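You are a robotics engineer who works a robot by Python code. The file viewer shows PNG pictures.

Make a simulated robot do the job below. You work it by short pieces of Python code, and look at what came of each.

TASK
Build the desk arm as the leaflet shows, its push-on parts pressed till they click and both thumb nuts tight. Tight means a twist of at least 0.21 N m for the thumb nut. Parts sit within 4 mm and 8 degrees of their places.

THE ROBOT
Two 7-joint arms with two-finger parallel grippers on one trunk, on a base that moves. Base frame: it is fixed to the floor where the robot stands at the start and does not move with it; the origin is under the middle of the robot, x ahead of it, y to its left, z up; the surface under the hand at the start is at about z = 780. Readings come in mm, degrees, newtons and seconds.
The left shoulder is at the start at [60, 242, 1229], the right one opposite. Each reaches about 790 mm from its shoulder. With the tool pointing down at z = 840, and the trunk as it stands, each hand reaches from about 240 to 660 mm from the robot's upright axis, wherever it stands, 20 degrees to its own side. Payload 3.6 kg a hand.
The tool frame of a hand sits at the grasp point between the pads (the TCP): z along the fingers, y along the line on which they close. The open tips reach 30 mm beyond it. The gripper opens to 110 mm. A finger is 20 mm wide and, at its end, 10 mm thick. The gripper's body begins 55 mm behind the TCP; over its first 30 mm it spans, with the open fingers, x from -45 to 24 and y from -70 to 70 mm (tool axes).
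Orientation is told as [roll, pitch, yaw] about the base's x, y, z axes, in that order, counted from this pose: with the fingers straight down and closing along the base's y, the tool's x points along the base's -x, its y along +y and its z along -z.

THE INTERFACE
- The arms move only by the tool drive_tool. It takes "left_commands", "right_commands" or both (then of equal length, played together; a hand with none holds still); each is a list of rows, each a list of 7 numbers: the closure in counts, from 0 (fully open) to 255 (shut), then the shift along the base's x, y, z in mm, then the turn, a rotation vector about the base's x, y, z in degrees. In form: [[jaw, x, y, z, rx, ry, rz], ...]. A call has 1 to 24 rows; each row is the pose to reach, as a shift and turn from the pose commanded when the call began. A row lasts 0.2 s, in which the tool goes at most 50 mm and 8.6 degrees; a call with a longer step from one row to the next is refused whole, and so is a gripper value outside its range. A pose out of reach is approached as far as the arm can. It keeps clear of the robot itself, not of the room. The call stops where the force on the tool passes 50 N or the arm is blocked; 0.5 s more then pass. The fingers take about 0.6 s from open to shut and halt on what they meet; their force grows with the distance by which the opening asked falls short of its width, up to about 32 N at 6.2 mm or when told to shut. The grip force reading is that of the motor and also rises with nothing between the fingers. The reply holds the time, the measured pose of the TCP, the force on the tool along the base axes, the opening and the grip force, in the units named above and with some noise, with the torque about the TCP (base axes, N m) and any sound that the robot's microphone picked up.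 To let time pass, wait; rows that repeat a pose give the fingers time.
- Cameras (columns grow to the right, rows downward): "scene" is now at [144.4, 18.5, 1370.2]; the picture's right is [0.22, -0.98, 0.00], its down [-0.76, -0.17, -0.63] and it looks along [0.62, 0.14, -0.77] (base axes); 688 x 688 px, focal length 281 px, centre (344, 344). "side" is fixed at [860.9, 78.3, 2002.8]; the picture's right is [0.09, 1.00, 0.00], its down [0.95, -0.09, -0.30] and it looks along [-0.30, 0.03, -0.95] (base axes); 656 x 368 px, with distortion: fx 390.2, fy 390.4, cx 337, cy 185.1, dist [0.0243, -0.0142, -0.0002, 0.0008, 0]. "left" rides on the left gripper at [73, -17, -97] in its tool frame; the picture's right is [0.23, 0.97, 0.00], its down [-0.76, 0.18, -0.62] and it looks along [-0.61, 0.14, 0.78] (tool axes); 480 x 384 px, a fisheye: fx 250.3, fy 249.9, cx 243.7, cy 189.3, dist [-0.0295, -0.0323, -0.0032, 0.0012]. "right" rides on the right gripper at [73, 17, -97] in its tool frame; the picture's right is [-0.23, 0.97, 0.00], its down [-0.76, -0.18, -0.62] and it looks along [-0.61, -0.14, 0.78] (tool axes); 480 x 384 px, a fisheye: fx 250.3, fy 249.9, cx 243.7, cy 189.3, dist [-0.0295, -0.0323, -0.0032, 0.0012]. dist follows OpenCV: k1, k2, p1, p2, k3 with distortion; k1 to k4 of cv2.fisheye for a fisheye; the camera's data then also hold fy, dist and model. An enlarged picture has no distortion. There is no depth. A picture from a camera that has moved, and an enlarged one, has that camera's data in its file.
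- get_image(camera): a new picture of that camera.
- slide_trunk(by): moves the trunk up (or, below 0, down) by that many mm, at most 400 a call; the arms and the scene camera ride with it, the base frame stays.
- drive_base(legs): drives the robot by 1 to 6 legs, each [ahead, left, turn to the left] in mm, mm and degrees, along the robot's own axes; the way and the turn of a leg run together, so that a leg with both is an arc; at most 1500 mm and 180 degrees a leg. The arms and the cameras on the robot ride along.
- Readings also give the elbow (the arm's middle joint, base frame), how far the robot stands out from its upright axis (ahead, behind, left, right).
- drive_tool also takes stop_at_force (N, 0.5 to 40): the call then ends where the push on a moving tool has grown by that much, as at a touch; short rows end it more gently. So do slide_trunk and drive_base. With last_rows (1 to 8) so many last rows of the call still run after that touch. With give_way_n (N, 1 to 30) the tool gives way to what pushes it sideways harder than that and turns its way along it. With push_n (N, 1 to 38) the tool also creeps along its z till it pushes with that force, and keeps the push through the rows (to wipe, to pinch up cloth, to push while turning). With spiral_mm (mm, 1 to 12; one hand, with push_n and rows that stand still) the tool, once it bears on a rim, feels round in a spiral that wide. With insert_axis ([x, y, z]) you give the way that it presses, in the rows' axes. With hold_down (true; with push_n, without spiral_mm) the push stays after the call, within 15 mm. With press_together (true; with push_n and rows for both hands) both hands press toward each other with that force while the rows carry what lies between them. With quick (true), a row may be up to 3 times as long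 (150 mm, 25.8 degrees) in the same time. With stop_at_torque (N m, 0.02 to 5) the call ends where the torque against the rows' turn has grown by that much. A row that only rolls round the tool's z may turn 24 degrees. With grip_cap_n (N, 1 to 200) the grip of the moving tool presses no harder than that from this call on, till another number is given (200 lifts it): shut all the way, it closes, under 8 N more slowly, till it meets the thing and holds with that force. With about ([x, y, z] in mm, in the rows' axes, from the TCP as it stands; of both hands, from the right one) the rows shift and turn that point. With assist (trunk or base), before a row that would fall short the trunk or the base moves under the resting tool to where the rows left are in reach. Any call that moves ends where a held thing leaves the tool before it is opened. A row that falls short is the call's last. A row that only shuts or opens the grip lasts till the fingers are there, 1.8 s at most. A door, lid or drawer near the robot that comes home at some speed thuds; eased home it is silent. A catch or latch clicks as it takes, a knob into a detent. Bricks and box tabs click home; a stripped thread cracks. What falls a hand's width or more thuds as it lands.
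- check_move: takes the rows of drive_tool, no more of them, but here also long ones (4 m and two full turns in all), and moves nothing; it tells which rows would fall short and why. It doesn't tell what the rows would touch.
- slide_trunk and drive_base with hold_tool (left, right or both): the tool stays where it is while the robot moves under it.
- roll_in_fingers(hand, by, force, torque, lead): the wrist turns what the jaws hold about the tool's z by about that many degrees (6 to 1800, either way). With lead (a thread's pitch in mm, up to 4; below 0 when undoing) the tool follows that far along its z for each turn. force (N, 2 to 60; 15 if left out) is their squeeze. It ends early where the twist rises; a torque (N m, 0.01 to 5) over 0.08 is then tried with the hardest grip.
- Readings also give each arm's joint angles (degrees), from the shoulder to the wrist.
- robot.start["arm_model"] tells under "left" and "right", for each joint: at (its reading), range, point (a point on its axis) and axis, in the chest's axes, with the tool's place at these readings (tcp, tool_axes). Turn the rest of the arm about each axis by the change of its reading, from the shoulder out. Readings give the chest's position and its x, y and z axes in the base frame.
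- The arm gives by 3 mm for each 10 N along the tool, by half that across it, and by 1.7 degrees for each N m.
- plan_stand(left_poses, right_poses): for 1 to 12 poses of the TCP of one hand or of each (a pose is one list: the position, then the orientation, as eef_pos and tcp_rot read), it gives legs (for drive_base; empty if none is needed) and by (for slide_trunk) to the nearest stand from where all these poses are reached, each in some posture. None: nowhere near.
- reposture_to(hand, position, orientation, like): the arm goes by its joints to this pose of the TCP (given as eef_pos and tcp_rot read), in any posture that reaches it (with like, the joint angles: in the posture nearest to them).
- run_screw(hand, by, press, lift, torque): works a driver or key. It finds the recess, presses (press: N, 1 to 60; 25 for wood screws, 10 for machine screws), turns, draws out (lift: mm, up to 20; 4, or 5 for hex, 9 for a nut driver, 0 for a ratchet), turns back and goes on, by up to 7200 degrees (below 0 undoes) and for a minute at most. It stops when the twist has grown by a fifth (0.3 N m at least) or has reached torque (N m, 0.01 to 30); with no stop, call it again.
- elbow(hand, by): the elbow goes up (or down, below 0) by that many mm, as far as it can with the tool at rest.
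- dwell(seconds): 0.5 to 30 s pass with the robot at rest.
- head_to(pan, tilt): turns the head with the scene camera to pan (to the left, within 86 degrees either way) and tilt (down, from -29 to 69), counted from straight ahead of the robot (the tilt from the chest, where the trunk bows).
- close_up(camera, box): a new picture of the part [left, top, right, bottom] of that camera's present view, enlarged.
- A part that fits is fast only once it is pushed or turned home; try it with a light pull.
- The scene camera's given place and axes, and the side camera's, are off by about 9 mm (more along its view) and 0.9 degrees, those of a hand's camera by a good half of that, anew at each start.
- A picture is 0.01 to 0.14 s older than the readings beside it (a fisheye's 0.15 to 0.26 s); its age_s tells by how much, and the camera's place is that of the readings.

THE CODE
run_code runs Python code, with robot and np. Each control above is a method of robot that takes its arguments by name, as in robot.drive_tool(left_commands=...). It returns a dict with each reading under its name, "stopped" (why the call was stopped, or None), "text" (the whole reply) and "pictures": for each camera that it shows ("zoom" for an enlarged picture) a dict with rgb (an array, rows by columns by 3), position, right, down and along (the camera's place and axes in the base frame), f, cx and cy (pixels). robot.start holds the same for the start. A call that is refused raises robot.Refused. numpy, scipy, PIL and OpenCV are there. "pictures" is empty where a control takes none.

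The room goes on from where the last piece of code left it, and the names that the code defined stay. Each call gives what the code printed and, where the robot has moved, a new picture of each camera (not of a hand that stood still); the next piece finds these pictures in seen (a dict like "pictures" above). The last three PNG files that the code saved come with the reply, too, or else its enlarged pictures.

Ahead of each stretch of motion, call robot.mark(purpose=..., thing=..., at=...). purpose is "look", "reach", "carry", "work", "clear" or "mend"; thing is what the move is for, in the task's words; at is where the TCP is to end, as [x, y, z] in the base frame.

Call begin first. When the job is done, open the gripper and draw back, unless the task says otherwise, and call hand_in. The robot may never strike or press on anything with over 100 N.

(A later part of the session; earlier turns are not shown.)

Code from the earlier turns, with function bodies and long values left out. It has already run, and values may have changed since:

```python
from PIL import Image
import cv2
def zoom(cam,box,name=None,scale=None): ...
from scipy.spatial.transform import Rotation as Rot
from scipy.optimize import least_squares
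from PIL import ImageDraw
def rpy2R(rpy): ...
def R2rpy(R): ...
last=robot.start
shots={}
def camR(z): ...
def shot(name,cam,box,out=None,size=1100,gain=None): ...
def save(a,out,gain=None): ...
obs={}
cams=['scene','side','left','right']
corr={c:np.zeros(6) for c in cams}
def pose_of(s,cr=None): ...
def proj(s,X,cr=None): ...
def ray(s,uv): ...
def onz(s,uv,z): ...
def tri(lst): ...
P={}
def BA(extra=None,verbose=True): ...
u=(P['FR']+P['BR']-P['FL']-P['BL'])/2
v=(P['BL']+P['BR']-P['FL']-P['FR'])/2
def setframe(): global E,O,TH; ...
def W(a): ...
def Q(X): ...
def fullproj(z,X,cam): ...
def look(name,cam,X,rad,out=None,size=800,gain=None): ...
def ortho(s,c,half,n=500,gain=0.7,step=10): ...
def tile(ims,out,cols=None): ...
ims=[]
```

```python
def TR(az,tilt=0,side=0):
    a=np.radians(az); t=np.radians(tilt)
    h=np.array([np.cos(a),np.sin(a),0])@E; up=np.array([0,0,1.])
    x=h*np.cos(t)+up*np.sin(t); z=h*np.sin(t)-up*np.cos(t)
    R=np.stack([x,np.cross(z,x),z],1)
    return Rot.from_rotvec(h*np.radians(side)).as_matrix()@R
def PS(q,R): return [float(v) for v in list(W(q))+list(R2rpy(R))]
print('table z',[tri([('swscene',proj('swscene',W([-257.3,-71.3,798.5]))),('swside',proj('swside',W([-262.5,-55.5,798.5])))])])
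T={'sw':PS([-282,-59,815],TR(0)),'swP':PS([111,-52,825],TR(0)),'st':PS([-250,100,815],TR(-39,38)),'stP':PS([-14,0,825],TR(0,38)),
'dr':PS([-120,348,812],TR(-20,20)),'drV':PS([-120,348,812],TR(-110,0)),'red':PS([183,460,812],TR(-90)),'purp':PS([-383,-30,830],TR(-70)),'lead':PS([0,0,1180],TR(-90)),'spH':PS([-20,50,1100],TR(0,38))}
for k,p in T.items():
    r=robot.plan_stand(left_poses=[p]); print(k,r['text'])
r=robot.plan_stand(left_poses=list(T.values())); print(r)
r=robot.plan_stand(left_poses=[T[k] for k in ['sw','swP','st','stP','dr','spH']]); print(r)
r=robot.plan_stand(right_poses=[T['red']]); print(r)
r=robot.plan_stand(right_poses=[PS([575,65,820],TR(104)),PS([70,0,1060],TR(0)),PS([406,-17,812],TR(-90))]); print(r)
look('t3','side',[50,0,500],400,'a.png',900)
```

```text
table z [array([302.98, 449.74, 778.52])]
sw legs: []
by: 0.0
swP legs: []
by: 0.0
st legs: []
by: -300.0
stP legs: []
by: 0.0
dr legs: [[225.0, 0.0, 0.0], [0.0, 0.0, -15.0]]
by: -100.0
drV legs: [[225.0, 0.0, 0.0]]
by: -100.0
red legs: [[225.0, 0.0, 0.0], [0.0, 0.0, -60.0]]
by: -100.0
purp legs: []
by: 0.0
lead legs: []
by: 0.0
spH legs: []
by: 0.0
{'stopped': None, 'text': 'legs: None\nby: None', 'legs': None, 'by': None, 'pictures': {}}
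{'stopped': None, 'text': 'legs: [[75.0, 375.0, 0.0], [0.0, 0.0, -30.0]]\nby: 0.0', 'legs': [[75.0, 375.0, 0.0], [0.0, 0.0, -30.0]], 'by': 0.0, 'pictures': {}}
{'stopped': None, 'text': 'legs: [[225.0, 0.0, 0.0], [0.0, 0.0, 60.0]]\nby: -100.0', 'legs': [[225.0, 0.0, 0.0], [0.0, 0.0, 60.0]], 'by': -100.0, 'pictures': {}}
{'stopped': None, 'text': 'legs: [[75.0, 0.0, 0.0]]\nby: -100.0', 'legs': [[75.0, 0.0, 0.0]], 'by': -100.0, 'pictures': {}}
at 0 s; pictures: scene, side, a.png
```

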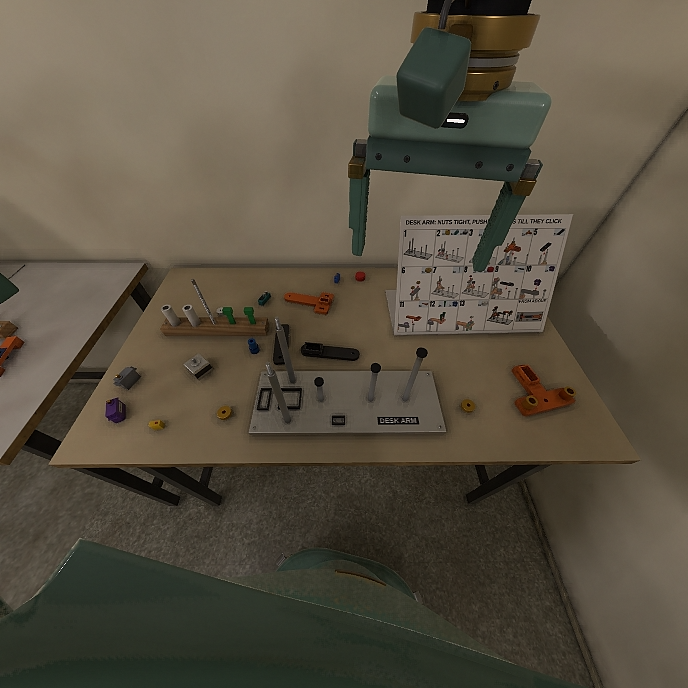

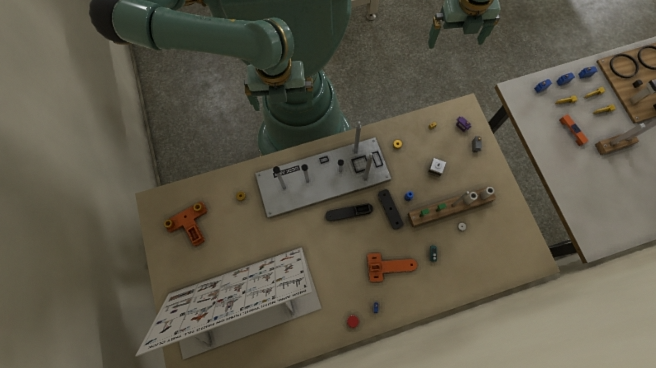

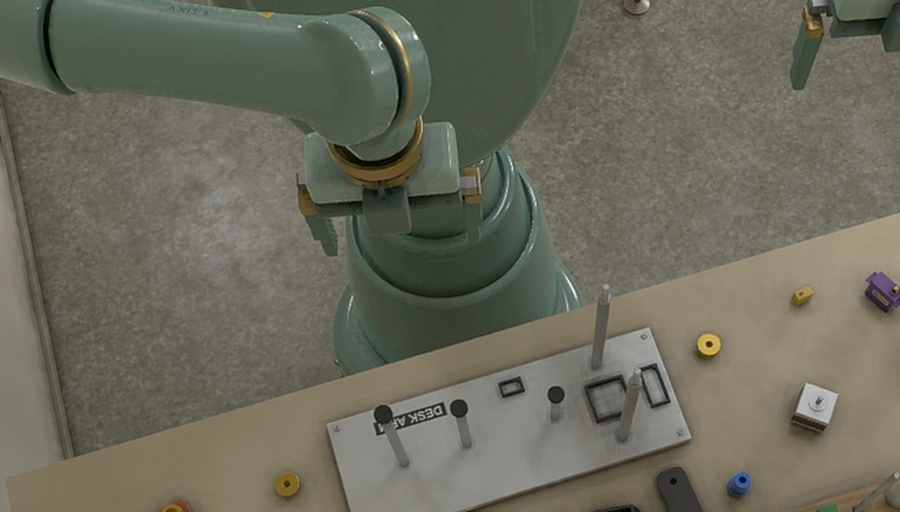

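```python
AM=robot.start['arm_model']
def fk(h,q,full=False):
    m=AM[h]; R=np.eye(3); t=np.zeros(3); pts=[];axs=[]
    for i in range(7):
        a=np.array(m['axis'][i]);a=a/np.linalg.norm(a);p=np.array(m['point'][i])
        pts.append(R@p+t);axs.append(R@a)
        Ri=Rot.from_rotvec(a*np.radians(q[i]-m['at'][i])).as_matrix()
        t=R@(p-Ri@p)+t; R=R@Ri
    tp=R@np.array(m['tcp'])+t; TRm=R@np.array(m['tool_axes']).T
    return (tp,TRm,np.array(pts),np.array(axs)) if full else (tp,TRm)
def chest(r=None):
    r=r or last; return np.array(r['chest position']),np.array(r['chest axes']).T
cp,cR=chest()
for h in ['left','right']:
    p,R=fk(h,AM[h]['at']); print(cR@p+cp,R2rpy(cR@R))
def ik(h,p,R,q0,ch=None,it=60,margin=3):
    cp,cR=ch or chest(); pt=cR.T@(np.asarray(p)-cp); Rt=cR.T@R
    rg=np.array(AM[h]['range']); lo,hi=rg[:,0]+margin,rg[:,1]-margin; q=np.clip(np.array(q0,float),lo,hi)
    for k in range(it):
        tp,Rr,pts,axs=fk(h,q,True)
        e=np.concatenate([(pt-tp)/300,Rot.from_matrix(Rt@Rr.T).as_rotvec()])
        if np.linalg.norm(e)<1e-3: break
        J=np.concatenate([np.cross(axs,tp-pts).T/300,axs.T])
        w=np.ones(7)
        for _ in range(3):
            Jw=J*w; dq=w*(Jw.T@np.linalg.solve(Jw@Jw.T+2e-3*np.eye(6),e))
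            bad=((q<=lo+1e-6)&(dq<0))|((q>=hi-1e-6)&(dq>0))
            if not bad.any(): break
            w[bad]=0
        dq=np.degrees(dq); dq*=min(1,20/max(1e-9,np.abs(dq).max())); q=np.clip(q+dq,lo,hi)
    return q,np.linalg.norm(e),cR@pts[3]+cp
rng=np.random.default_rng(0)
def iks(h,p,R,ch=None,n=14):
    rg=np.array(AM[h]['range']); out=[]
    for k in range(n):
        q,e,el=ik(h,p,R,rg[:,0]+(rg[:,1]-rg[:,0])*rng.random(7),ch,40)
        if e<2e-3: out.append((q,el))
    return out
def stand(x,y,hd,dz=0,bow=6.4):
    Rz=Rot.from_euler('z',hd,degrees=True).as_matrix()
    return np.array([x,y,0])+Rz@np.array([43,0,1229+dz]),Rz@Rot.from_euler('y',bow,degrees=True).as_matrix()
for k,p in T.items():
    if k in('sw','swP','stP','lead'):
        print(k)
        for q,el in iks('left',p[:3],rpy2R(p[3:]),n=10): print('  ',q.round(),el.round())
```

```text
[ 277.84  425.   1224.49] [ 0.02 -0.02  0.  ]
[ 410.34   -0.49 1232.49] [0.02 0.03 0.  ]
sw
   [ 97.   2. 136. 109. -58. -54.  -0.] [ 371.  269. 1211.]
   [-60. 137. -13. 108.  74.  -4. 166.] [ 276.  458. 1293.]
   [103.   8. 143. 109. -64. -43.  -7.] [ 366.  302. 1238.]
   [ -15.   54.    6.  109. -159.  102.  -98.] [  20.  496. 1049.]
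   [ -14.   72.   -9.  109. -140.   81.  -79.] [  51.  536. 1124.]
   [   4.   10.   36.  108.  130.  147. -169.] [ 72. 311. 922.]
swP
   [  97.   13. -133.  100. -114.   56.   -2.] [ 368.  291. 1211.]
   [  57.   25.  -81.  100. -160.  107.  -39.] [ 289.  347. 1043.]
   [  13.  -18.  -13.  100.   39. -144.  169.] [123. 136. 939.]
   [  30.   12.  -45.  100.   78. -138. -156.] [200. 283. 951.]
   [  13.  -19.  -13.  100.   38. -143.  168.] [122. 133. 940.]
   [  18.   -6.  -25.  100.  119.  149. -113.] [146. 198. 930.]
stP
   [  21.   47.  -35.  100. -123.   72.  -75.] [ 140.  458. 1016.]
   [  14.   36.  -19.  100. -137.   87.  -85.] [120. 417. 976.]
lead
   [-30. 144.  47. 110. 154. -88.  90.] [ 230.  407. 1430.]
   [ 124.   46.  -97.  110.  151. -117.  115.] [ 273.  444. 1333.]
at 0 s; pictures: none, as the robot has not moved
```

```python
def cur(h,r=None):
    r=r or last; return np.array(r[h+'_eef_pos']),rpy2R(r[h+'_tcp_rot'])
def row(h,p,R,jaw=0,base=None):
    p0,R0_=base or cur(h)
    return [float(jaw)]+[float(v) for v in np.asarray(p)-p0]+[float(v) for v in np.degrees(Rot.from_matrix(R@R0_.T).as_rotvec())]
for q,R in [([-120,250,812],TR(-90)),([-120,300,812],TR(-90)),([-120,348,812],TR(-90)),([-120,348,812],TR(-110,-38)),([-282,-59,815],TR(9))]:
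    r=robot.check_move(left_commands=[row('left',W(q),R)]); print(q,r['text'],'\n')
d=shot('t4','side',[230,0,380,160],size=900)
im=Image.fromarray((255*(d['img']/255)**.7).astype(np.uint8)); dr=ImageDraw.Draw(im)
for z,rad,c in [(780,120,'red'),(780,150,'yellow'),(100,250,'cyan'),(950,150,'white')]:
    a=np.linspace(0,2*np.pi,60); uv=proj(d,np.stack([rad*np.cos(a),rad*np.sin(a),np.full_like(a,z)],-1)); dr.line([tuple(u) for u in uv],fill=c)
im.save('a.png')
d=shot('t5','left',[90,0,270,90],size=900)
im=Image.fromarray((255*(d['img']/255)**.7).astype(np.uint8)); dr=ImageDraw.Draw(im)
for z,rad,c in [(780,120,'red'),(780,150,'yellow'),(100,250,'cyan'),(780,190,'white')]:
    a=np.linspace(-1.5,2.2,60); uv=proj(d,np.stack([rad*np.cos(a),rad*np.sin(a),np.full_like(a,z)],-1)); dr.line([tuple(u) for u in uv],fill=c)
im.save('b.png')
print(Q(onz('Sc',(500,1088),778.5)))
```

```text
[-120, 250, 812] left hand would fall short: row 1 (row 1: joint 1, 2 at its end (1 is at the shoulder); short by 137.0 mm and 3.0 degrees; the last pose is in reach with the trunk moved by -150.0 mm; with assist the robot looks for a place from which the rows are in reach) 

[-120, 300, 812] left hand would fall short: row 1 (row 1: joint 1, 2 at its end (1 is at the shoulder); short by 174.0 mm and 4.0 degrees; the last pose is in reach with the trunk moved by -250.0 mm; with assist the robot looks for a place from which the rows are in reach) 

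[-120, 348, 812] left hand would fall short: row 1 (row 1: joint 1, 2 at its end (1 is at the shoulder); short by 213.0 mm and 4.0 degrees; the last pose is in reach with the trunk moved by -250.0 mm; with assist the robot looks for a place from which the rows are in reach) 

[-120, 348, 812] left hand would fall short: row 1 (row 1: joint 1, 2 at its end (1 is at the shoulder); short by 154.0 mm and 10.0 degrees; the last pose is in reach with the trunk moved by -150.0 mm; with assist the robot looks for a place from which the rows are in reach) 

[-282, -59, 815] every row is in reach 

[-242.46 -135.71  778.5 ]
at 0 s; pictures: scene, side, a.png, b.png
```

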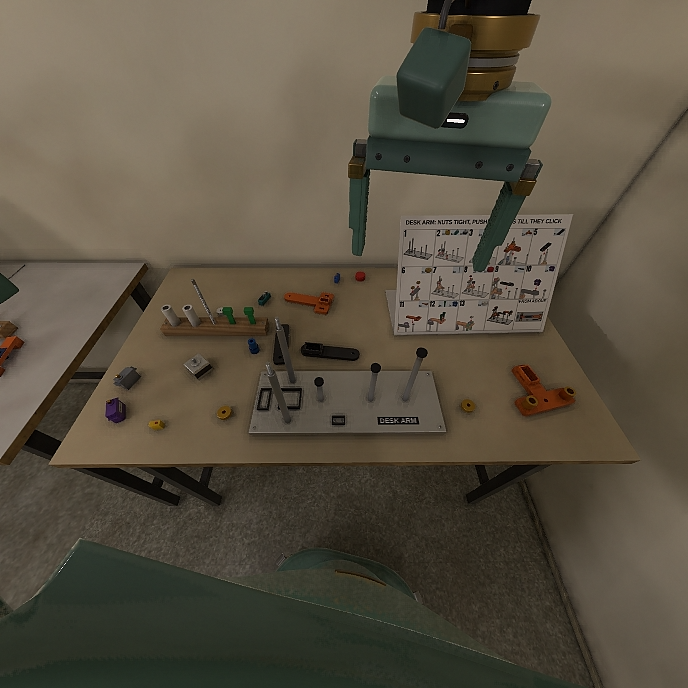

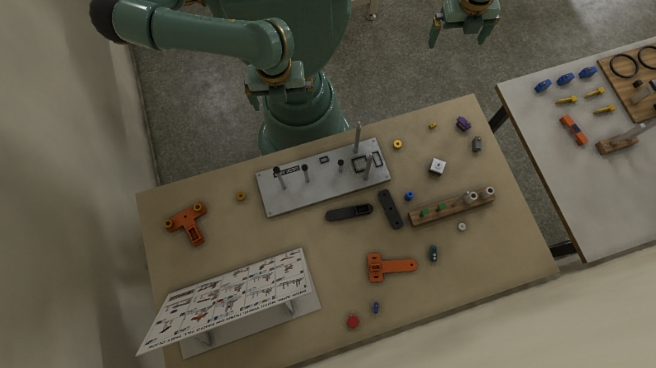

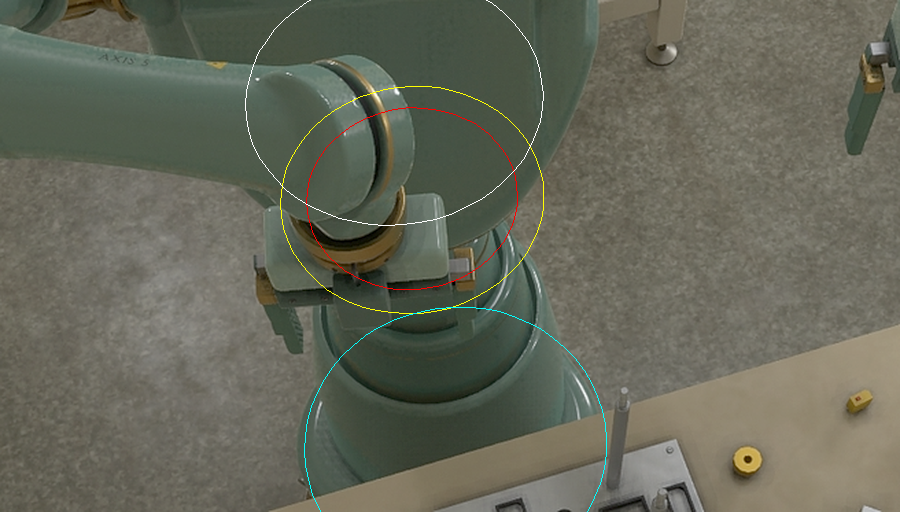

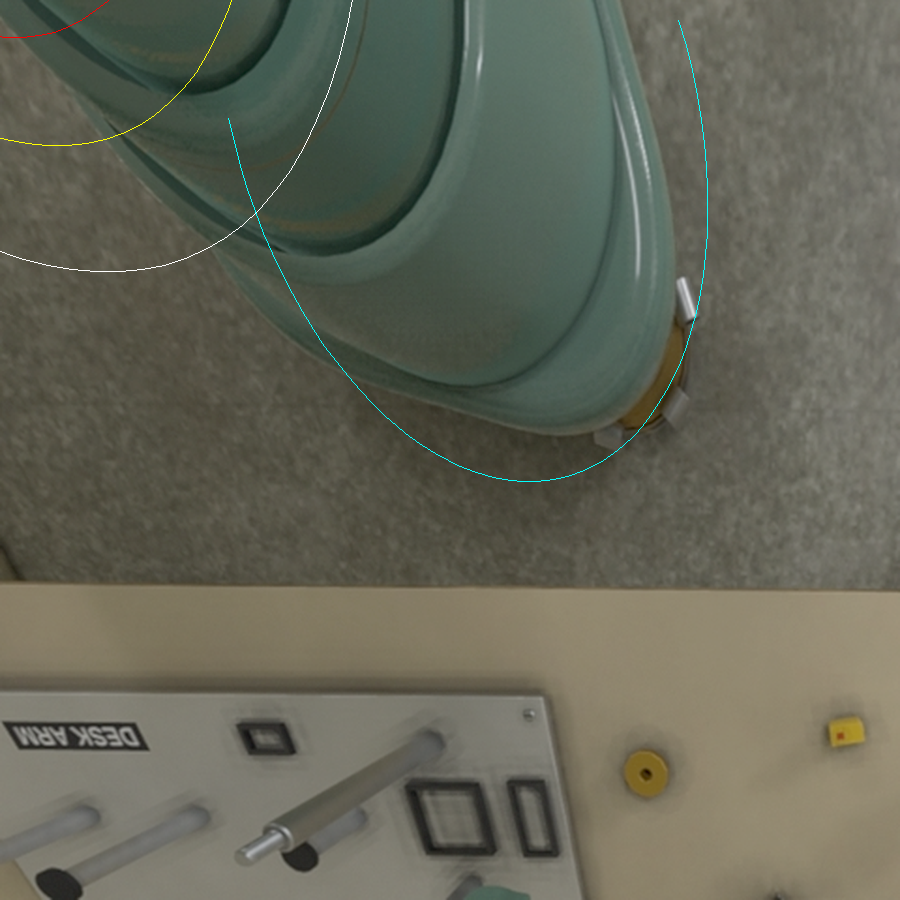

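```python
print('right wall',Q(onz(dict(cam='scene',p=np.array(robot.start['pictures']['scene']['position']),R=camR(robot.start['pictures']['scene']),f=280.6,cx=344,cy=344),(545,540),0)))
log=[]
def rep(r,hs=('left',)):
    global last
    last=r; log.append({k:v for k,v in r.items() if k!='pictures'})
    for h in hs:
        p,R=cur(h,r); x=E@R[:,0]; zt=E@R[:,2]
        print(h,'Q',Q(p).round(1),'az %.1f'%(np.degrees(np.arctan2(*(E@R[:,1])[[1,0]]))+90),'z',zt.round(3),'F',(E@np.array(r[h+'_contact_force'])).round(1),'T',(E@np.array(r[h+'_ft_torque'])).round(2),'w',r[h+'_width'],'g',r[h+'_grasp_force'],'j',np.round(r[h+'_joint angles']).astype(int))
    known=('left_','right_','time_s','trunk travel','robot x','stands out','chest','head pan')
    ex=[l for l in r['text'].split('\n') if not l.startswith(known)]
    if r['stopped'] or ex: print('  >>',r['stopped'],'|',' / '.join(ex))
    return r
robot.mark(purpose='reach',thing='the parts of the desk arm',at=[389,446,1225])
r=robot.drive_base(legs=[[110,20,0]]); print(r['text']); rep(r,('left','right'))
```

```text
right wall [ 939.49 -216.46    0.  ]
time_s: 2.4
left_eef_pos: [388.1, 446.8, 1226.7]
left_tcp_rot: [0.1, 0.0, 0.1]
left_contact_force: [-0.8, 0.4, 0.0]
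left_ft_torque: [0.03, 0.01, 0.02]
left_width: 110.0
left_grasp_force: 0.1
left_joint angles: [29.8, 140.1, -17.5, 122.2, 163.9, -93.6, 36.7]
left_elbow: [102.5, 466.8, 1453.9]
right_eef_pos: [521.3, 22.0, 1234.2]
right_tcp_rot: [0.0, 0.1, 0.1]
right_contact_force: [-0.2, 0.5, -0.2]
right_ft_torque: [0.0, 0.02, 0.0]
right_width: 110.2
right_grasp_force: 0.0
right_joint angles: [132.1, 10.9, -98.4, 89.0, -90.3, 109.5, -139.9]
right_elbow: [428.4, -252.0, 1406.9]
trunk travel left (down, up): [-344.0, 419.0]
robot x, y, heading: [113.4, 24.9, 0.2]
stands out: [470.0, 303.0, 519.0, 333.0]
chest position: [150.7, 22.0, 1231.3]
chest axes: [[0.9938, 0.0016, -0.1109], [-0.0016, 1.0, -0.0002], [0.1109, 0.0003, 0.9938]]
head pan, tilt: [12.5, 50.7]
left Q [-249.    19.4 1226.7] az 257.6 z [-0.  0. -1.] F [-0.6 -0.7  0. ] T [-0.    0.03  0.02] w 110.0 g 0.1 j [ 30 140 -18 122 164 -94  37]
right Q [ 194.6   57.4 1234.2] az 257.6 z [-0. -0. -1.] F [-0.5 -0.1 -0.2] T [-0.02  0.    0.  ] w 110.2 g 0.0 j [ 132   11  -98   89  -90  110 -140]
at 2 s; pictures: scene, right, left, side
```

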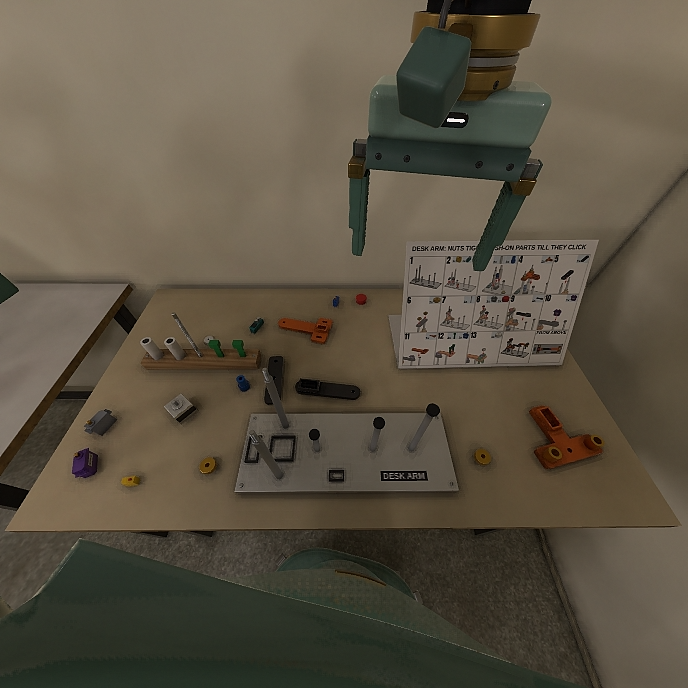

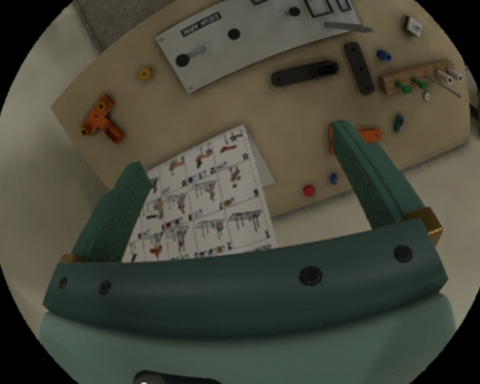

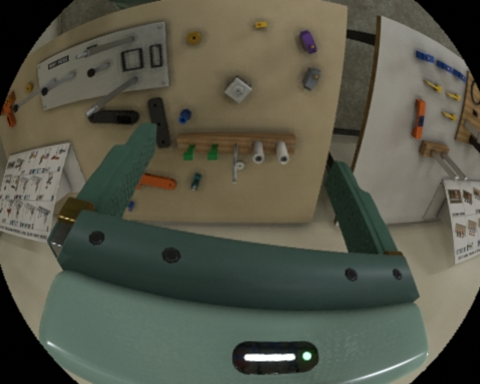

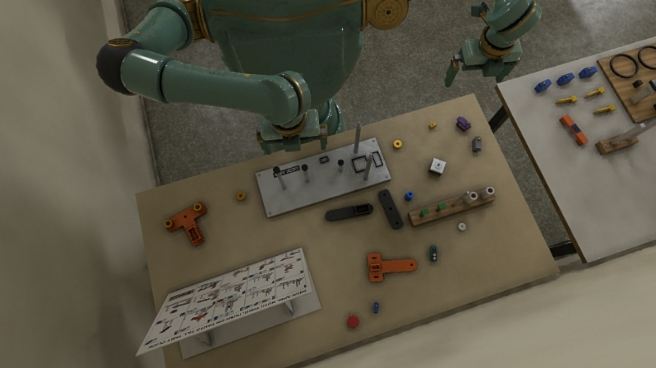

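```python
shot('t6','scene',[478,255,548,335],'b.png',size=900)
for h in ['left','right']:
    for r in [robot.start,last]:
        p,R=cur(h,r); z=r['pictures'][h] if h in r['pictures'] else seen[h]
        print(h,R.T@(z['position']-p),(R.T@camR(z))[:,2].round(4).tolist())
def patch(s,X,half,ppm):
    n=int(2*half*ppm); g=(np.arange(n)+.5-n/2)/ppm
    A,B=np.meshgrid(g,-g); Y=X+A[...,None]*E[0]+B[...,None]*E[1]
    uv=(proj(s,Y)-.5).astype(np.float32)
    return cv2.remap(s['img'],uv[...,0],uv[...,1],cv2.INTER_CUBIC,borderMode=cv2.BORDER_REPLICATE)
RAD=dict(FL=4.5,FR=4.5,BL=4.5,BR=4.5,rackL=4.5,rackR=4.5,p1=12,p2=12,p3=12,nutL=9,nutR=9,barN=7,barM=7,barF=7,linkH=7,orH=7,carH=7,pin=6,coup=8,sp1=12,sp2=12,bushA=12,bushB=12,rodN=4.5,rodF=4.5)
def sheet(tag,cam,names,out='a.png',half=14,cols=6,n=170):
    ims=[]
    for nm in names:
        try: s=look(tag+'_'+nm,cam,P[nm],half*2.2,size=700)
        except Exception as e: print(nm,'not in view'); continue
        a=patch(s,P[nm],half,n/2/half); im=Image.fromarray((255*(a/255)**.7).astype(np.uint8)); d=ImageDraw.Draw(im)
        c=n/2
        for k in range(-10,11,2):
            x=c+k*n/2/half; d.point([(x,c),(c,x)],fill='cyan' if k else 'red')
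        d.text((2,2),nm,fill='white'); ims.append(im)
    if out: tile(ims,out,min(cols,len(ims)))
    return ims
ims=sheet('S1','scene',['FL','FR','BL','BR','p1','p2','p3','nutL','nutR','rackL','rackR','carH'],None)+sheet('L1','left',['FL','BL','p1','nutL','rackL','rackR'],None)+sheet('R1','right',['BR','p1','p2','p3','nutR','rackR'],None)
tile(ims,'a.png',6)
```

```text
left [ 73.2  -15.63 -97.43] [-0.6074, 0.1398, 0.782]
left [ 72.23 -16.31 -96.33] [-0.6067, 0.1404, 0.7825]
right [ 73.4  16.4 -98.7] [-0.6054, -0.1417, 0.7832]
right [ 72.04  17.23 -97.17] [-0.6067, -0.1426, 0.782]
at 2 s; pictures: b.png, a.png
```

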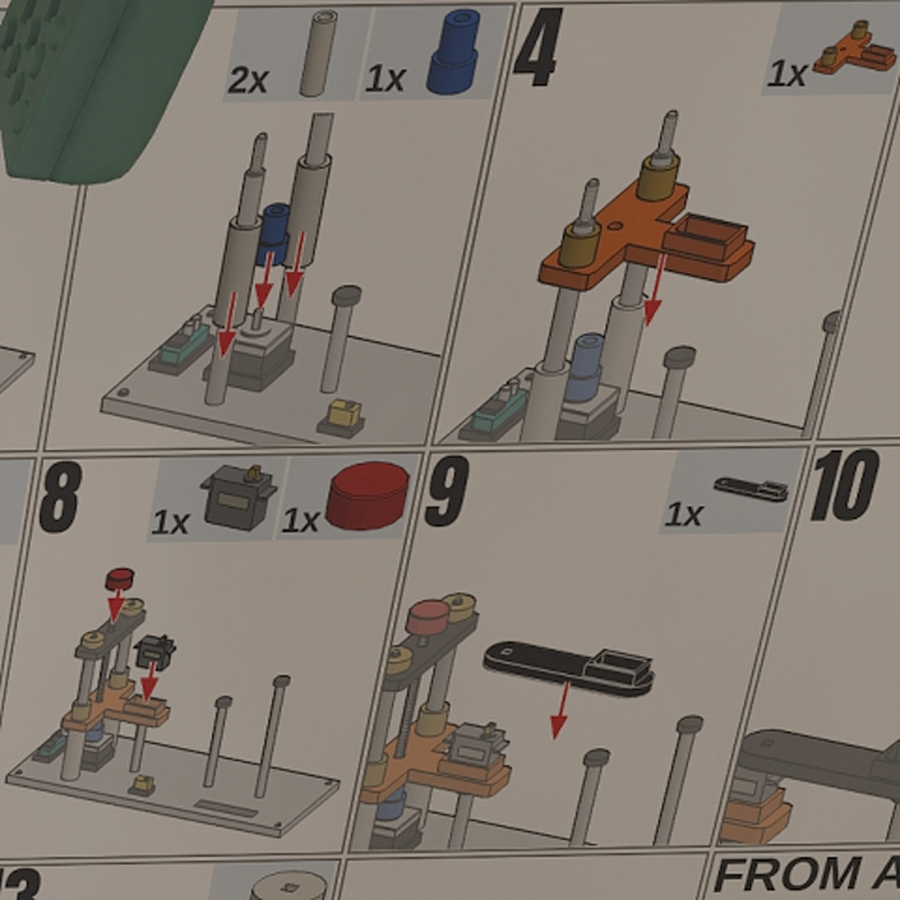

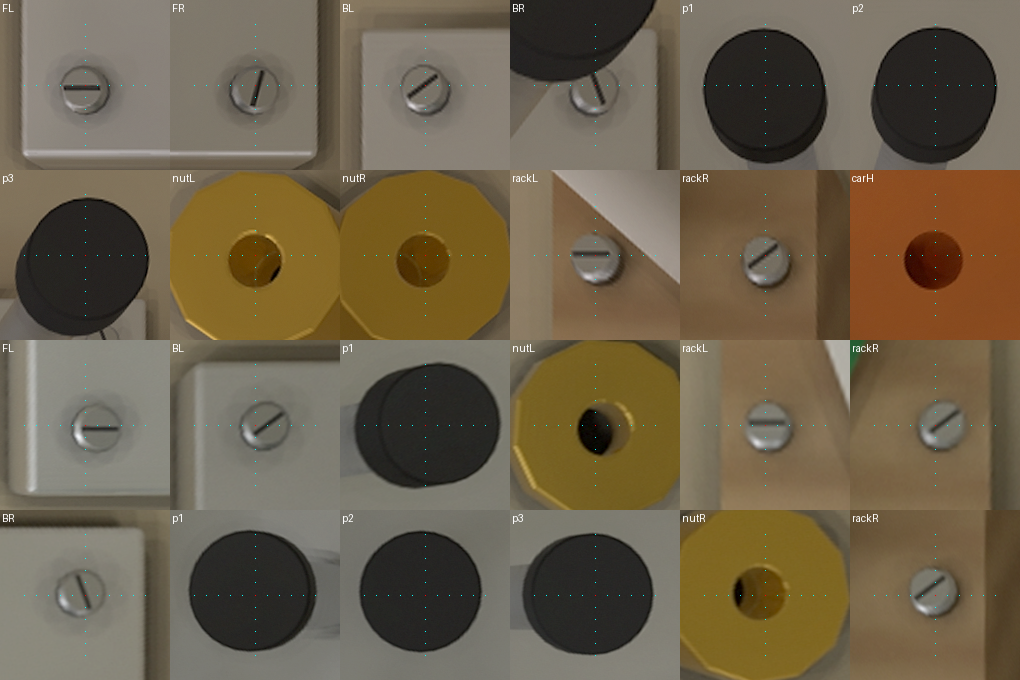

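```python
cells=[('S1_'+n,n,P[n].copy(),14,170) for n in ['FL','FR','BL','BR','p1','p2','p3','nutL','nutR','rackL','rackR','carH']]+[('L1_'+n,n,P[n].copy(),14,170) for n in ['FL','BL','p1','nutL','rackL','rackR']]+[('R1_'+n,n,P[n].copy(),14,170) for n in ['BR','p1','p2','p3','nutR','rackR']]
def pick(pts,cols=6):
    for x,y in pts:
        n=cells[0][4]; k=int(y//n)*cols+int(x//n); s,nm,X,half,n=cells[k]
        d=np.array([x%n-n/2,-(y%n-n/2)])*2*half/n
        obs.setdefault(s,{})[nm]=tuple(proj(s,X+d[0]*E[0]+d[1]*E[1]))
pick([(82,88),(257,88),(423,86),(597,88),(764,89),(937,88),(89,258),(255,260),(423,261),(591,254),(763,256),(934,260),(100,429),(269,424),(439,424),(604,428),(767,423),(945,421),(84,592),(249,590),(421,591),(593,594),(760,591),(930,588)])
ims=[]
for h in ['left','right']:
    p,R=cur(h)
    for sg in(-1,1):
        s=look('F%s%d'%(h,sg),h,p+R@np.array([0,55*sg,27]),22,size=500)
        im=Image.fromarray((255*(s['img']/255)**.6).astype(np.uint8)); d=ImageDraw.Draw(im)
        s0=dict(s); z0={c:np.zeros(6) for c in cams}
        for a in(-10,10):
            u=proj(s,p+R@np.array([a,55*sg,30]),z0); d.ellipse([u[0]-2,u[1]-2,u[0]+2,u[1]+2],fill='red')
        ims.append(im)
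tile(ims,'a.png',2)
```

```text
at 2 s; pictures: a.png
```

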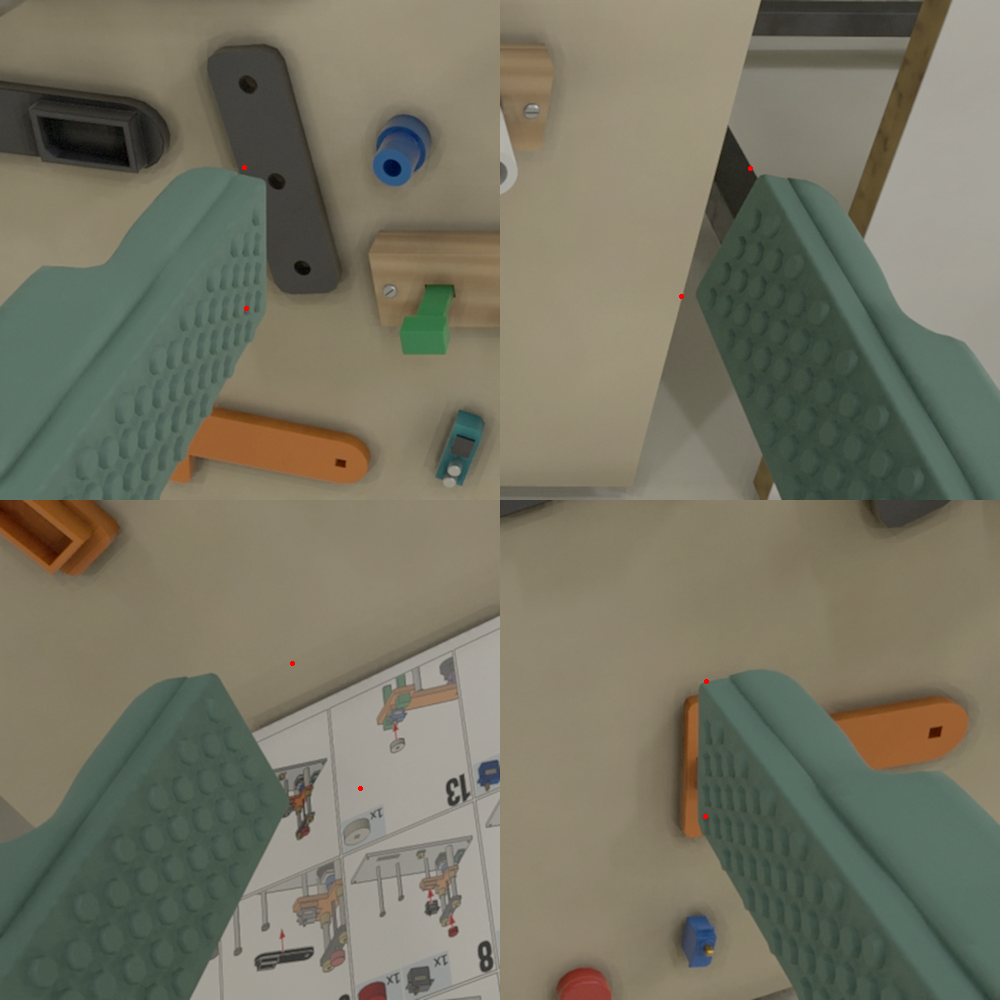

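```python
fing=[('Fleft-1',1,-1,(266,178)),('Fleft-1',-1,-1,(265,315)),('Fleft1',1,1,(264,173)),('Fleft1',-1,1,(196,295)),('Fright-1',1,-1,(216,172)),('Fright-1',-1,-1,(289,303)),('Fright1',1,1,(200,184)),('Fright1',-1,1,(200,327))]
NOM={'left':[],'right':[]}
def addnom(h,r,z):
    p,R=cur(h,r); NOM[h].append((R.T@(z['position']-p),R.T@camR(z)))
for h in NOM: addnom(h,robot.start,robot.start['pictures'][h]); addnom(h,last,seen[h])
def nominal(h):
    Mi=np.diag([1,-1,1.]); o='left' if h=='right' else 'right'
    ps=[a for a,b in NOM[h]]+[Mi@a for a,b in NOM[o]]+[np.array([73,17 if h=='right' else -17,-97.])]*4
    Rs=[b for a,b in NOM[h]]+[Mi@b@np.diag([-1,1,1.]) for a,b in NOM[o]]
    return np.mean(ps,0),Rot.from_matrix(np.array(Rs)).mean().as_matrix()
print(nominal('left'))
GC={}
def grp(s): return (s['cam'],)+tuple(np.round(s['p'],1))
def pose_of(s,cr=None,gc=None):
    c=(cr or corr)[s['cam']]; g=(GC if gc is None else gc).get(grp(s))
    p,R=s['p']+s['R']@c[:3], s['R']@Rot.from_rotvec(np.radians(c[3:])).as_matrix()
    if g is not None: p=p+g[:3]; R=Rot.from_rotvec(np.radians(g[3:])).as_matrix()@R
    return p,R
def toolcam(h,cr=None):
    p,R=nominal(h); c=(cr or corr)[h]; return p+R@c[:3],R@Rot.from_rotvec(np.radians(c[3:])).as_matrix()
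def BA(verbose=True,show=()):
    names=sorted({n for o in obs.values() for n in o})
    names=[n for n in names if len({grp(shots[s]) for s in obs if n in obs[s]})>1]
    X0=np.array([P[n] if n in P else tri([(s,obs[s][n]) for s in obs if n in obs[s]]) for n in names]); idx={n:i for i,n in enumerate(names)}
    gs=sorted({grp(shots[s]) for s in obs}); gi={g:i for i,g in enumerate(gs)}
    rows=[(s,n) for s in obs for n in obs[s] if n in idx]
    S=[shots[s] for s,n in rows]; ii=np.array([idx[n] for s,n in rows]); uv=np.array([obs[s][n] for s,n in rows],float)
    ci=np.array([cams.index(s['cam']) for s in S]); gg=np.array([gi[grp(s)] for s in S])
    p0=np.array([s['p'] for s in S]); Rr=np.array([s['R'] for s in S]); f=np.array([s['f'] for s in S]); cc=np.array([[s['cx'],s['cy']] for s in S])
    dist=np.linalg.norm(X0[ii]-p0,axis=1); sig=np.hypot(1.0,0.17*f/dist)
    nm={h:nominal(h) for h in NOM}; NG=len(gs); o1=24+6*NG; o2=o1+3*len(names)
    gsig=np.array([[.01]*3+[.001]*3 if g[0]=='side' else [.55]*3+[.06]*3 for g in gs])
    csig=np.array([[5,5,8,.55,.55,.55]]*2+[[3,3,4,.35,.35,.35]]*2)
    def res(x,parts=False):
        C=x[:24].reshape(4,6);G=x[24:o1].reshape(-1,6);X=x[o1:o2].reshape(-1,3);a,wy,tz=x[o2:]
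        RC=Rot.from_rotvec(np.radians(C[:,3:])).as_matrix();RG=Rot.from_rotvec(np.radians(G[:,3:])).as_matrix()
        p=p0+np.einsum('nij,nj->ni',Rr,C[ci,:3])+G[gg,:3]; R=RG[gg]@Rr@RC[ci]
        Y=np.einsum('nji,nj->ni',R,X[ii]-p); e=(f[:,None]*Y[:,:2]/Y[:,2:]+cc-uv)/sig[:,None]
        g=lambda n:X[idx[n]]
        pl=np.array([g('FL')[2]-g('BR')[2],g('BL')[2]-g('FR')[2],g('FL')[2]-g('BL')[2],g('rackL')[2]-g('rackR')[2],g('nutL')[2]-g('nutR')[2],g('rodN')[2]-g('rodF')[2]])/0.15
        fe=[]
        for s,sx,sy,u in fing:
            s=shots[s];k=cams.index(s['cam']);pn,Rn=nm[s['cam']];Y=(np.array([a*sx,wy*sy,tz])-pn-Rn@C[k,:3])@(Rn@RC[k])
            fe+=list((s['f']*Y[:2]/Y[2]+[s['cx'],s['cy']]-u)/3)
        if parts: return e,np.array(fe)
        return np.concatenate([e.ravel(),(C/csig).ravel(),(G/gsig).ravel(),pl,fe,[(a-10)/1,(wy-55)/.4,(tz-30)/.4]])
    x0=np.concatenate([np.concatenate([corr[c] for c in cams]),np.concatenate([GC.get(g,np.zeros(6)) for g in gs]),X0.ravel(),[10,55,30]])
    so=least_squares(res,x0,loss='soft_l1',f_scale=2.5,max_nfev=30,x_scale='jac')
    x=so.x
    for i,c in enumerate(cams): corr[c]=x[6*i:6*i+6]
    for g in gs: GC[g]=x[24+6*gi[g]:30+6*gi[g]]
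    for n in names: P[n]=x[o1:o2].reshape(-1,3)[idx[n]]
    e,fe=res(x,True)
    if verbose:
        for c in cams: print(c,corr[c],end=' ')
        print('\nrms',np.sqrt((e**2).mean()).round(2),'fing',np.sqrt((fe**2).mean()).round(2),x[o2:],'bad',[(rows[k],e[k].round(1).tolist()) for k in range(len(rows)) if np.abs(e[k]).max()>3])
        print('O',((P['rodF']+P['rodN'])/2).round(2),'rod gap',np.linalg.norm(P['rodF']-P['rodN']).round(2),'FL',P['FL'],'BR',P['BR'])
    setframe()
BA()
for n in P: print(n,Q(P[n]).round(1),end='; ')
```

```text
(array([ 72.86, -16.7 , -97.2 ]), array([[ 0.23, -0.76, -0.61],
       [ 0.97,  0.18,  0.14],
       [ 0.  , -0.62,  0.78]]))
scene [-2.53 -4.27  4.8  -0.1   0.72  0.1 ] side [ 2.2   0.49 -8.   -0.25  0.12  0.22] left [-1.62 -0.95 -1.04 -0.27 -0.19  0.15] right [ 6.2  -1.79 10.86  0.13 -0.21 -0.55] 
rms 0.56 fing 0.34 [ 9.78 55.21 29.94] bad []
O [ 426.37  201.57 1004.6 ] rod gap 100.64 FL [346.12 254.16 790.36] BR [ 563.85 -106.55  790.37]
BL [-68.7  67.5 790.4]; BR [330.6  67.5 790.4]; FL [-68.7 -67.  790.4]; FR [330.3 -66.9 790.3]; barF [-46.2 222.4 788.1]; barM [-42.7 172.4 787.9]; barN [-40.  122.5 787.3]; btn [-276.3  -57.5  799.6]; bushA [540.4 -16.5 811. ]; bushB [637.8   7.  811.4]; carH [589.2  -4.6 788.9]; coup [-112.3  152.2  816.8]; grey [-395.3   45.9  822.2]; lead [-230.4  226.3  952.2]; linkH [148.1 134.2 787.7]; nutL [-142.5  -30.6  792. ]; nutR [405.1 -16.7 792. ]; orH [-42.8 358.9 787.6]; p1 [ 70.4   0.2 869.1]; p2 [183.6  -0.1 919.6]; p3 [262.8  -0.1 968. ]; pin [-238.6  295.9  786.9]; purp [-381.6  -18.9  822.3]; rackL [-362.6  225.9  806.5]; rackR [-97.9 226.1 806.6]; red [182.2 459.2 792.6]; rodF [  -0.    50.3 1004.6]; rodN [   0.   -50.3 1004.6]; sp1 [-335.3  226.   863.5]; sp2 [-280.2  226.   863.6]; step [-235.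    88.4  829. ];
at 2 s; pictures: none, as the robot has not moved
```

```python
from scipy.spatial.transform import Slerp
EST={h:cur(h) for h in ['left','right']}; JAW={'left':0.,'right':0.}
def J(w): return float(np.clip(255*(1-w/110.),0,255))
def plan(h,wps,v=42,w=7.6,smooth=3,N=None):
    """wps: (Qpos,R,width or None[,v]) -> list of (p,R,jaw)"""
    ps=[EST[h][0]];Rs=[EST[h][1]];js=[JAW[h]];s=[0.]
    for wp in wps:
        p=W(wp[0]);R=Rs[-1] if wp[1] is None else wp[1];j=js[-1] if len(wp)<3 or wp[2] is None else J(wp[2]);vv=wp[3] if len(wp)>3 else v
        s.append(s[-1]+max(np.linalg.norm(p-ps[-1])/vv,np.degrees(Rot.from_matrix(R@Rs[-1].T).magnitude())/w,abs(j-js[-1])/90,1e-3))
        ps.append(p);Rs.append(R);js.append(j)
    n=max(1,int(np.ceil(s[-1]-1e-6))) if N is None else N-(smooth-1)
    t=np.concatenate([np.zeros(smooth-1),np.arange(1,n+1)/n*s[-1],np.full(smooth-1,s[-1])]).clip(0,s[-1])
    ps=np.array(ps); Pp=np.stack([np.interp(t,s,ps[:,k]) for k in range(3)],1); Rr=Slerp(s,Rot.from_matrix(np.array(Rs)))(t); jj=np.interp(t,s,js)
    return [(Pp[k:k+smooth].mean(0),Rr[k:k+smooth].mean().as_matrix(),jj[k:k+smooth].mean()) for k in range(len(t)-smooth+1)]
def mkrows(h,pl,base=None): return [row(h,p,R,float(np.clip(round(j),0,255)),base or EST[h]) for p,R,j in pl]
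def meas(h,r):
    p,R=cur(h,r)
    if h in r.get('pictures',{}):
        z=r['pictures'][h]; addnom(h,r,z); pn,Rn=nominal(h)
        R2=camR(z)@Rn.T; R=Rot.from_matrix(np.array([R,R2])).mean().as_matrix(); p=(p+z['position']-R@pn)/2
    return p,R
def settle(h,r,goal,gain=0.5):
    p,R=meas(h,r)
    if goal is None or r['stopped'] or np.linalg.norm(p-goal[0])>4: EST[h]=(p,R)
    else: EST[h]=(goal[0]+gain*(p-goal[0]),Rot.from_rotvec(gain*Rot.from_matrix(R@goal[1].T).as_rotvec()).as_matrix()@goal[1])
    if goal is not None: print('   err',(E@(p-goal[0])).round(1),np.degrees(E@Rot.from_matrix(R@goal[1].T).as_rotvec()).round(1))
def run(pls,gain=0.5,**kw):
    n=len(next(iter(pls.values()))); k=0; nc=int(np.ceil(n/24)); step=int(np.ceil(n/nc))
    while k<n:
        a={h+'_commands':mkrows(h,pl[k:k+step]) for h,pl in pls.items()}
        r=robot.drive_tool(**a,**kw); e=min(n,k+step)-1
        for h,pl in pls.items(): settle(h,r,pl[e][:2],gain); JAW[h]=pl[e][2]
        rep(r,tuple(pls)); k+=step
        if r['stopped']: break
    return r
def go(h,wps,v=42,smooth=3,gain=0.5,**kw): return run({h:plan(h,wps,v,smooth=smooth)},gain,**kw)
def chk(h,wps):
    pl=plan(h,wps); n=len(pl); pl=[pl[int(round(i))] for i in np.linspace(0,n-1,min(n,24))]
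    print(h,n,'rows:',robot.check_move(**{h+'_commands':mkrows(h,pl)})['text'])
def mark(purpose,thing,q): robot.mark(purpose=purpose,thing=thing,at=[round(float(v),1) for v in W(q)])
ims=[]
for cam in ['scene','side']:
    c=[-281,-58,798]; look('sw'+cam,cam,W(c),40); ims.append(ortho('sw'+cam,c,20,400,step=5))
tile(ims,'a.png')
wl=[([-280.5,-58.3,880],TR(-81.3),46)]
wr=[([400,20,1230],TR(-180),None),([555,20,1200],TR(-256),None)]
chk('left',wl+[([-280.5,-58.3,815],None,None)]); chk('right',wr)
```

```text
left 13 rows: every row is in reach
right 23 rows: every row is in reach
at 2 s; pictures: scene, side, a.png
```

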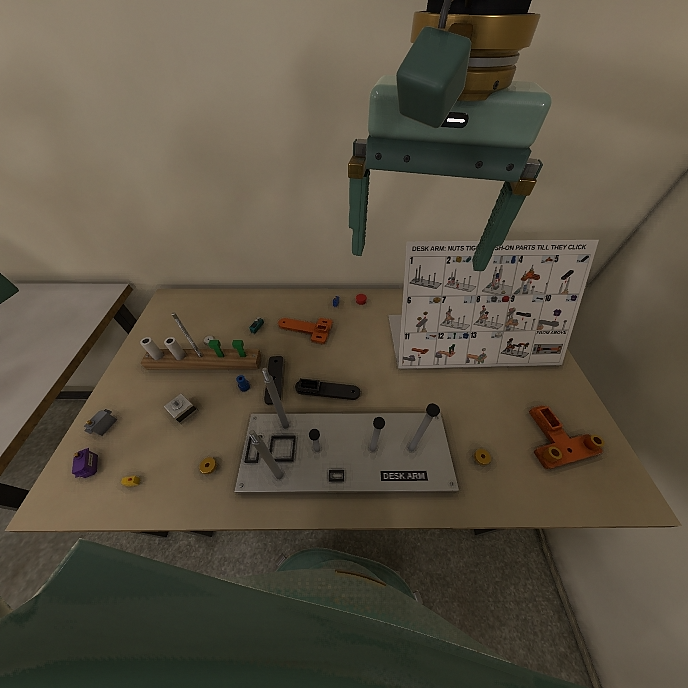

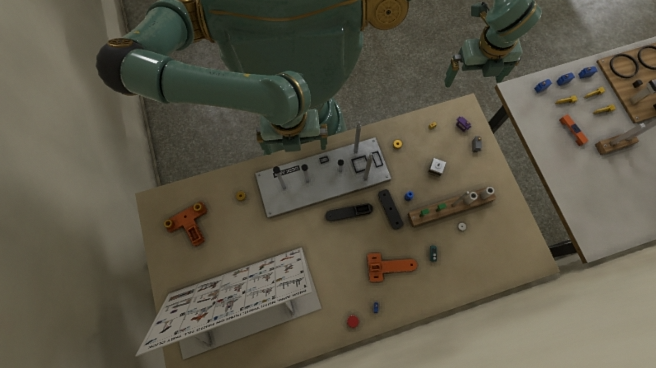

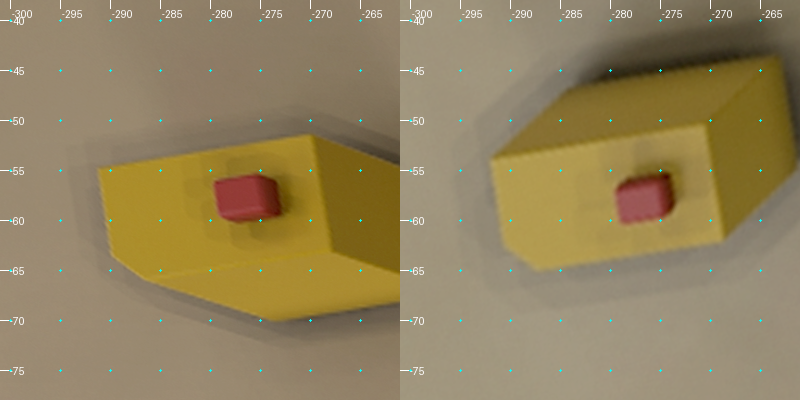

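```python
wl=[([-280,-58.2,870],TR(-81.3),46)]
pr=plan('right',wr); pl=plan('left',wl,N=len(pr))
mark('reach','yellow switch',wl[0][0])
r=run({'left':pl,'right':pr})
def sheet2(specs,out='a.png',half=14,cols=6,n=170):
    global cells
    cells=[];ims=[]
    for tag,cam,names in specs:
        z=robot.get_image(camera=cam)['pictures'][cam]; H,Wd=z['rgb'].shape[:2]
        for nm in names:
            u=fullproj(z,P[nm],cam)
            if not(8<u[0]<Wd-8 and 8<u[1]<H-8) or (cam in('left','right') and np.hypot(u[0]-z['cx'],u[1]-z['cy'])>235): continue
            try: i=sheet(tag,cam,[nm],None,half,cols,n)
            except Exception as e: continue
            if i: ims+=i; cells.append((tag+'_'+nm,nm,P[nm].copy(),half,n))
    tile(ims,out,cols)
sheet2([('L2','left',['btn','nutL','step','purp','grey','FL','BL','rackL','rackR','coup']),('R2','right',['FR','FL','p2','p3','nutR','carH','bushA','bushB'])])
c=[-280,-58,797.5]; look('swL','left',W(c),35); tile([ortho('swL',c,20,500,step=5)],'b.png')
```

```text
err [-0.9  0.3 -1.8] [-0.2 -0.2 -0.3]
   err [ 1.1 -0.8 -1. ] [ 0.1  0.1 -0.2]
left Q [-280.9  -57.9  868.2] az -81.6 z [ 0. -0. -1.] F [ 0.3 -0.7  0.3] T [-0.02  0.02  0.01] w 46.7 g 0.1 j [ 30 105 -77 132  73 -50  76]
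right Q [ 556.1   19.2 1199. ] az 103.8 z [-0.  0. -1.] F [-0.1  0.2 -0.6] T [-0.01  0.03 -0.01] w 110.2 g 0.1 j [ 137   59 -115   97 -111  122  -34]
  >> None | left joints allow a turn about the tool's z of: [250.0, -90.0] / right joints allow a turn about the tool's z of: [230.0, -140.0]
at 8 s; pictures: scene, right, left, side, a.png, b.png
```

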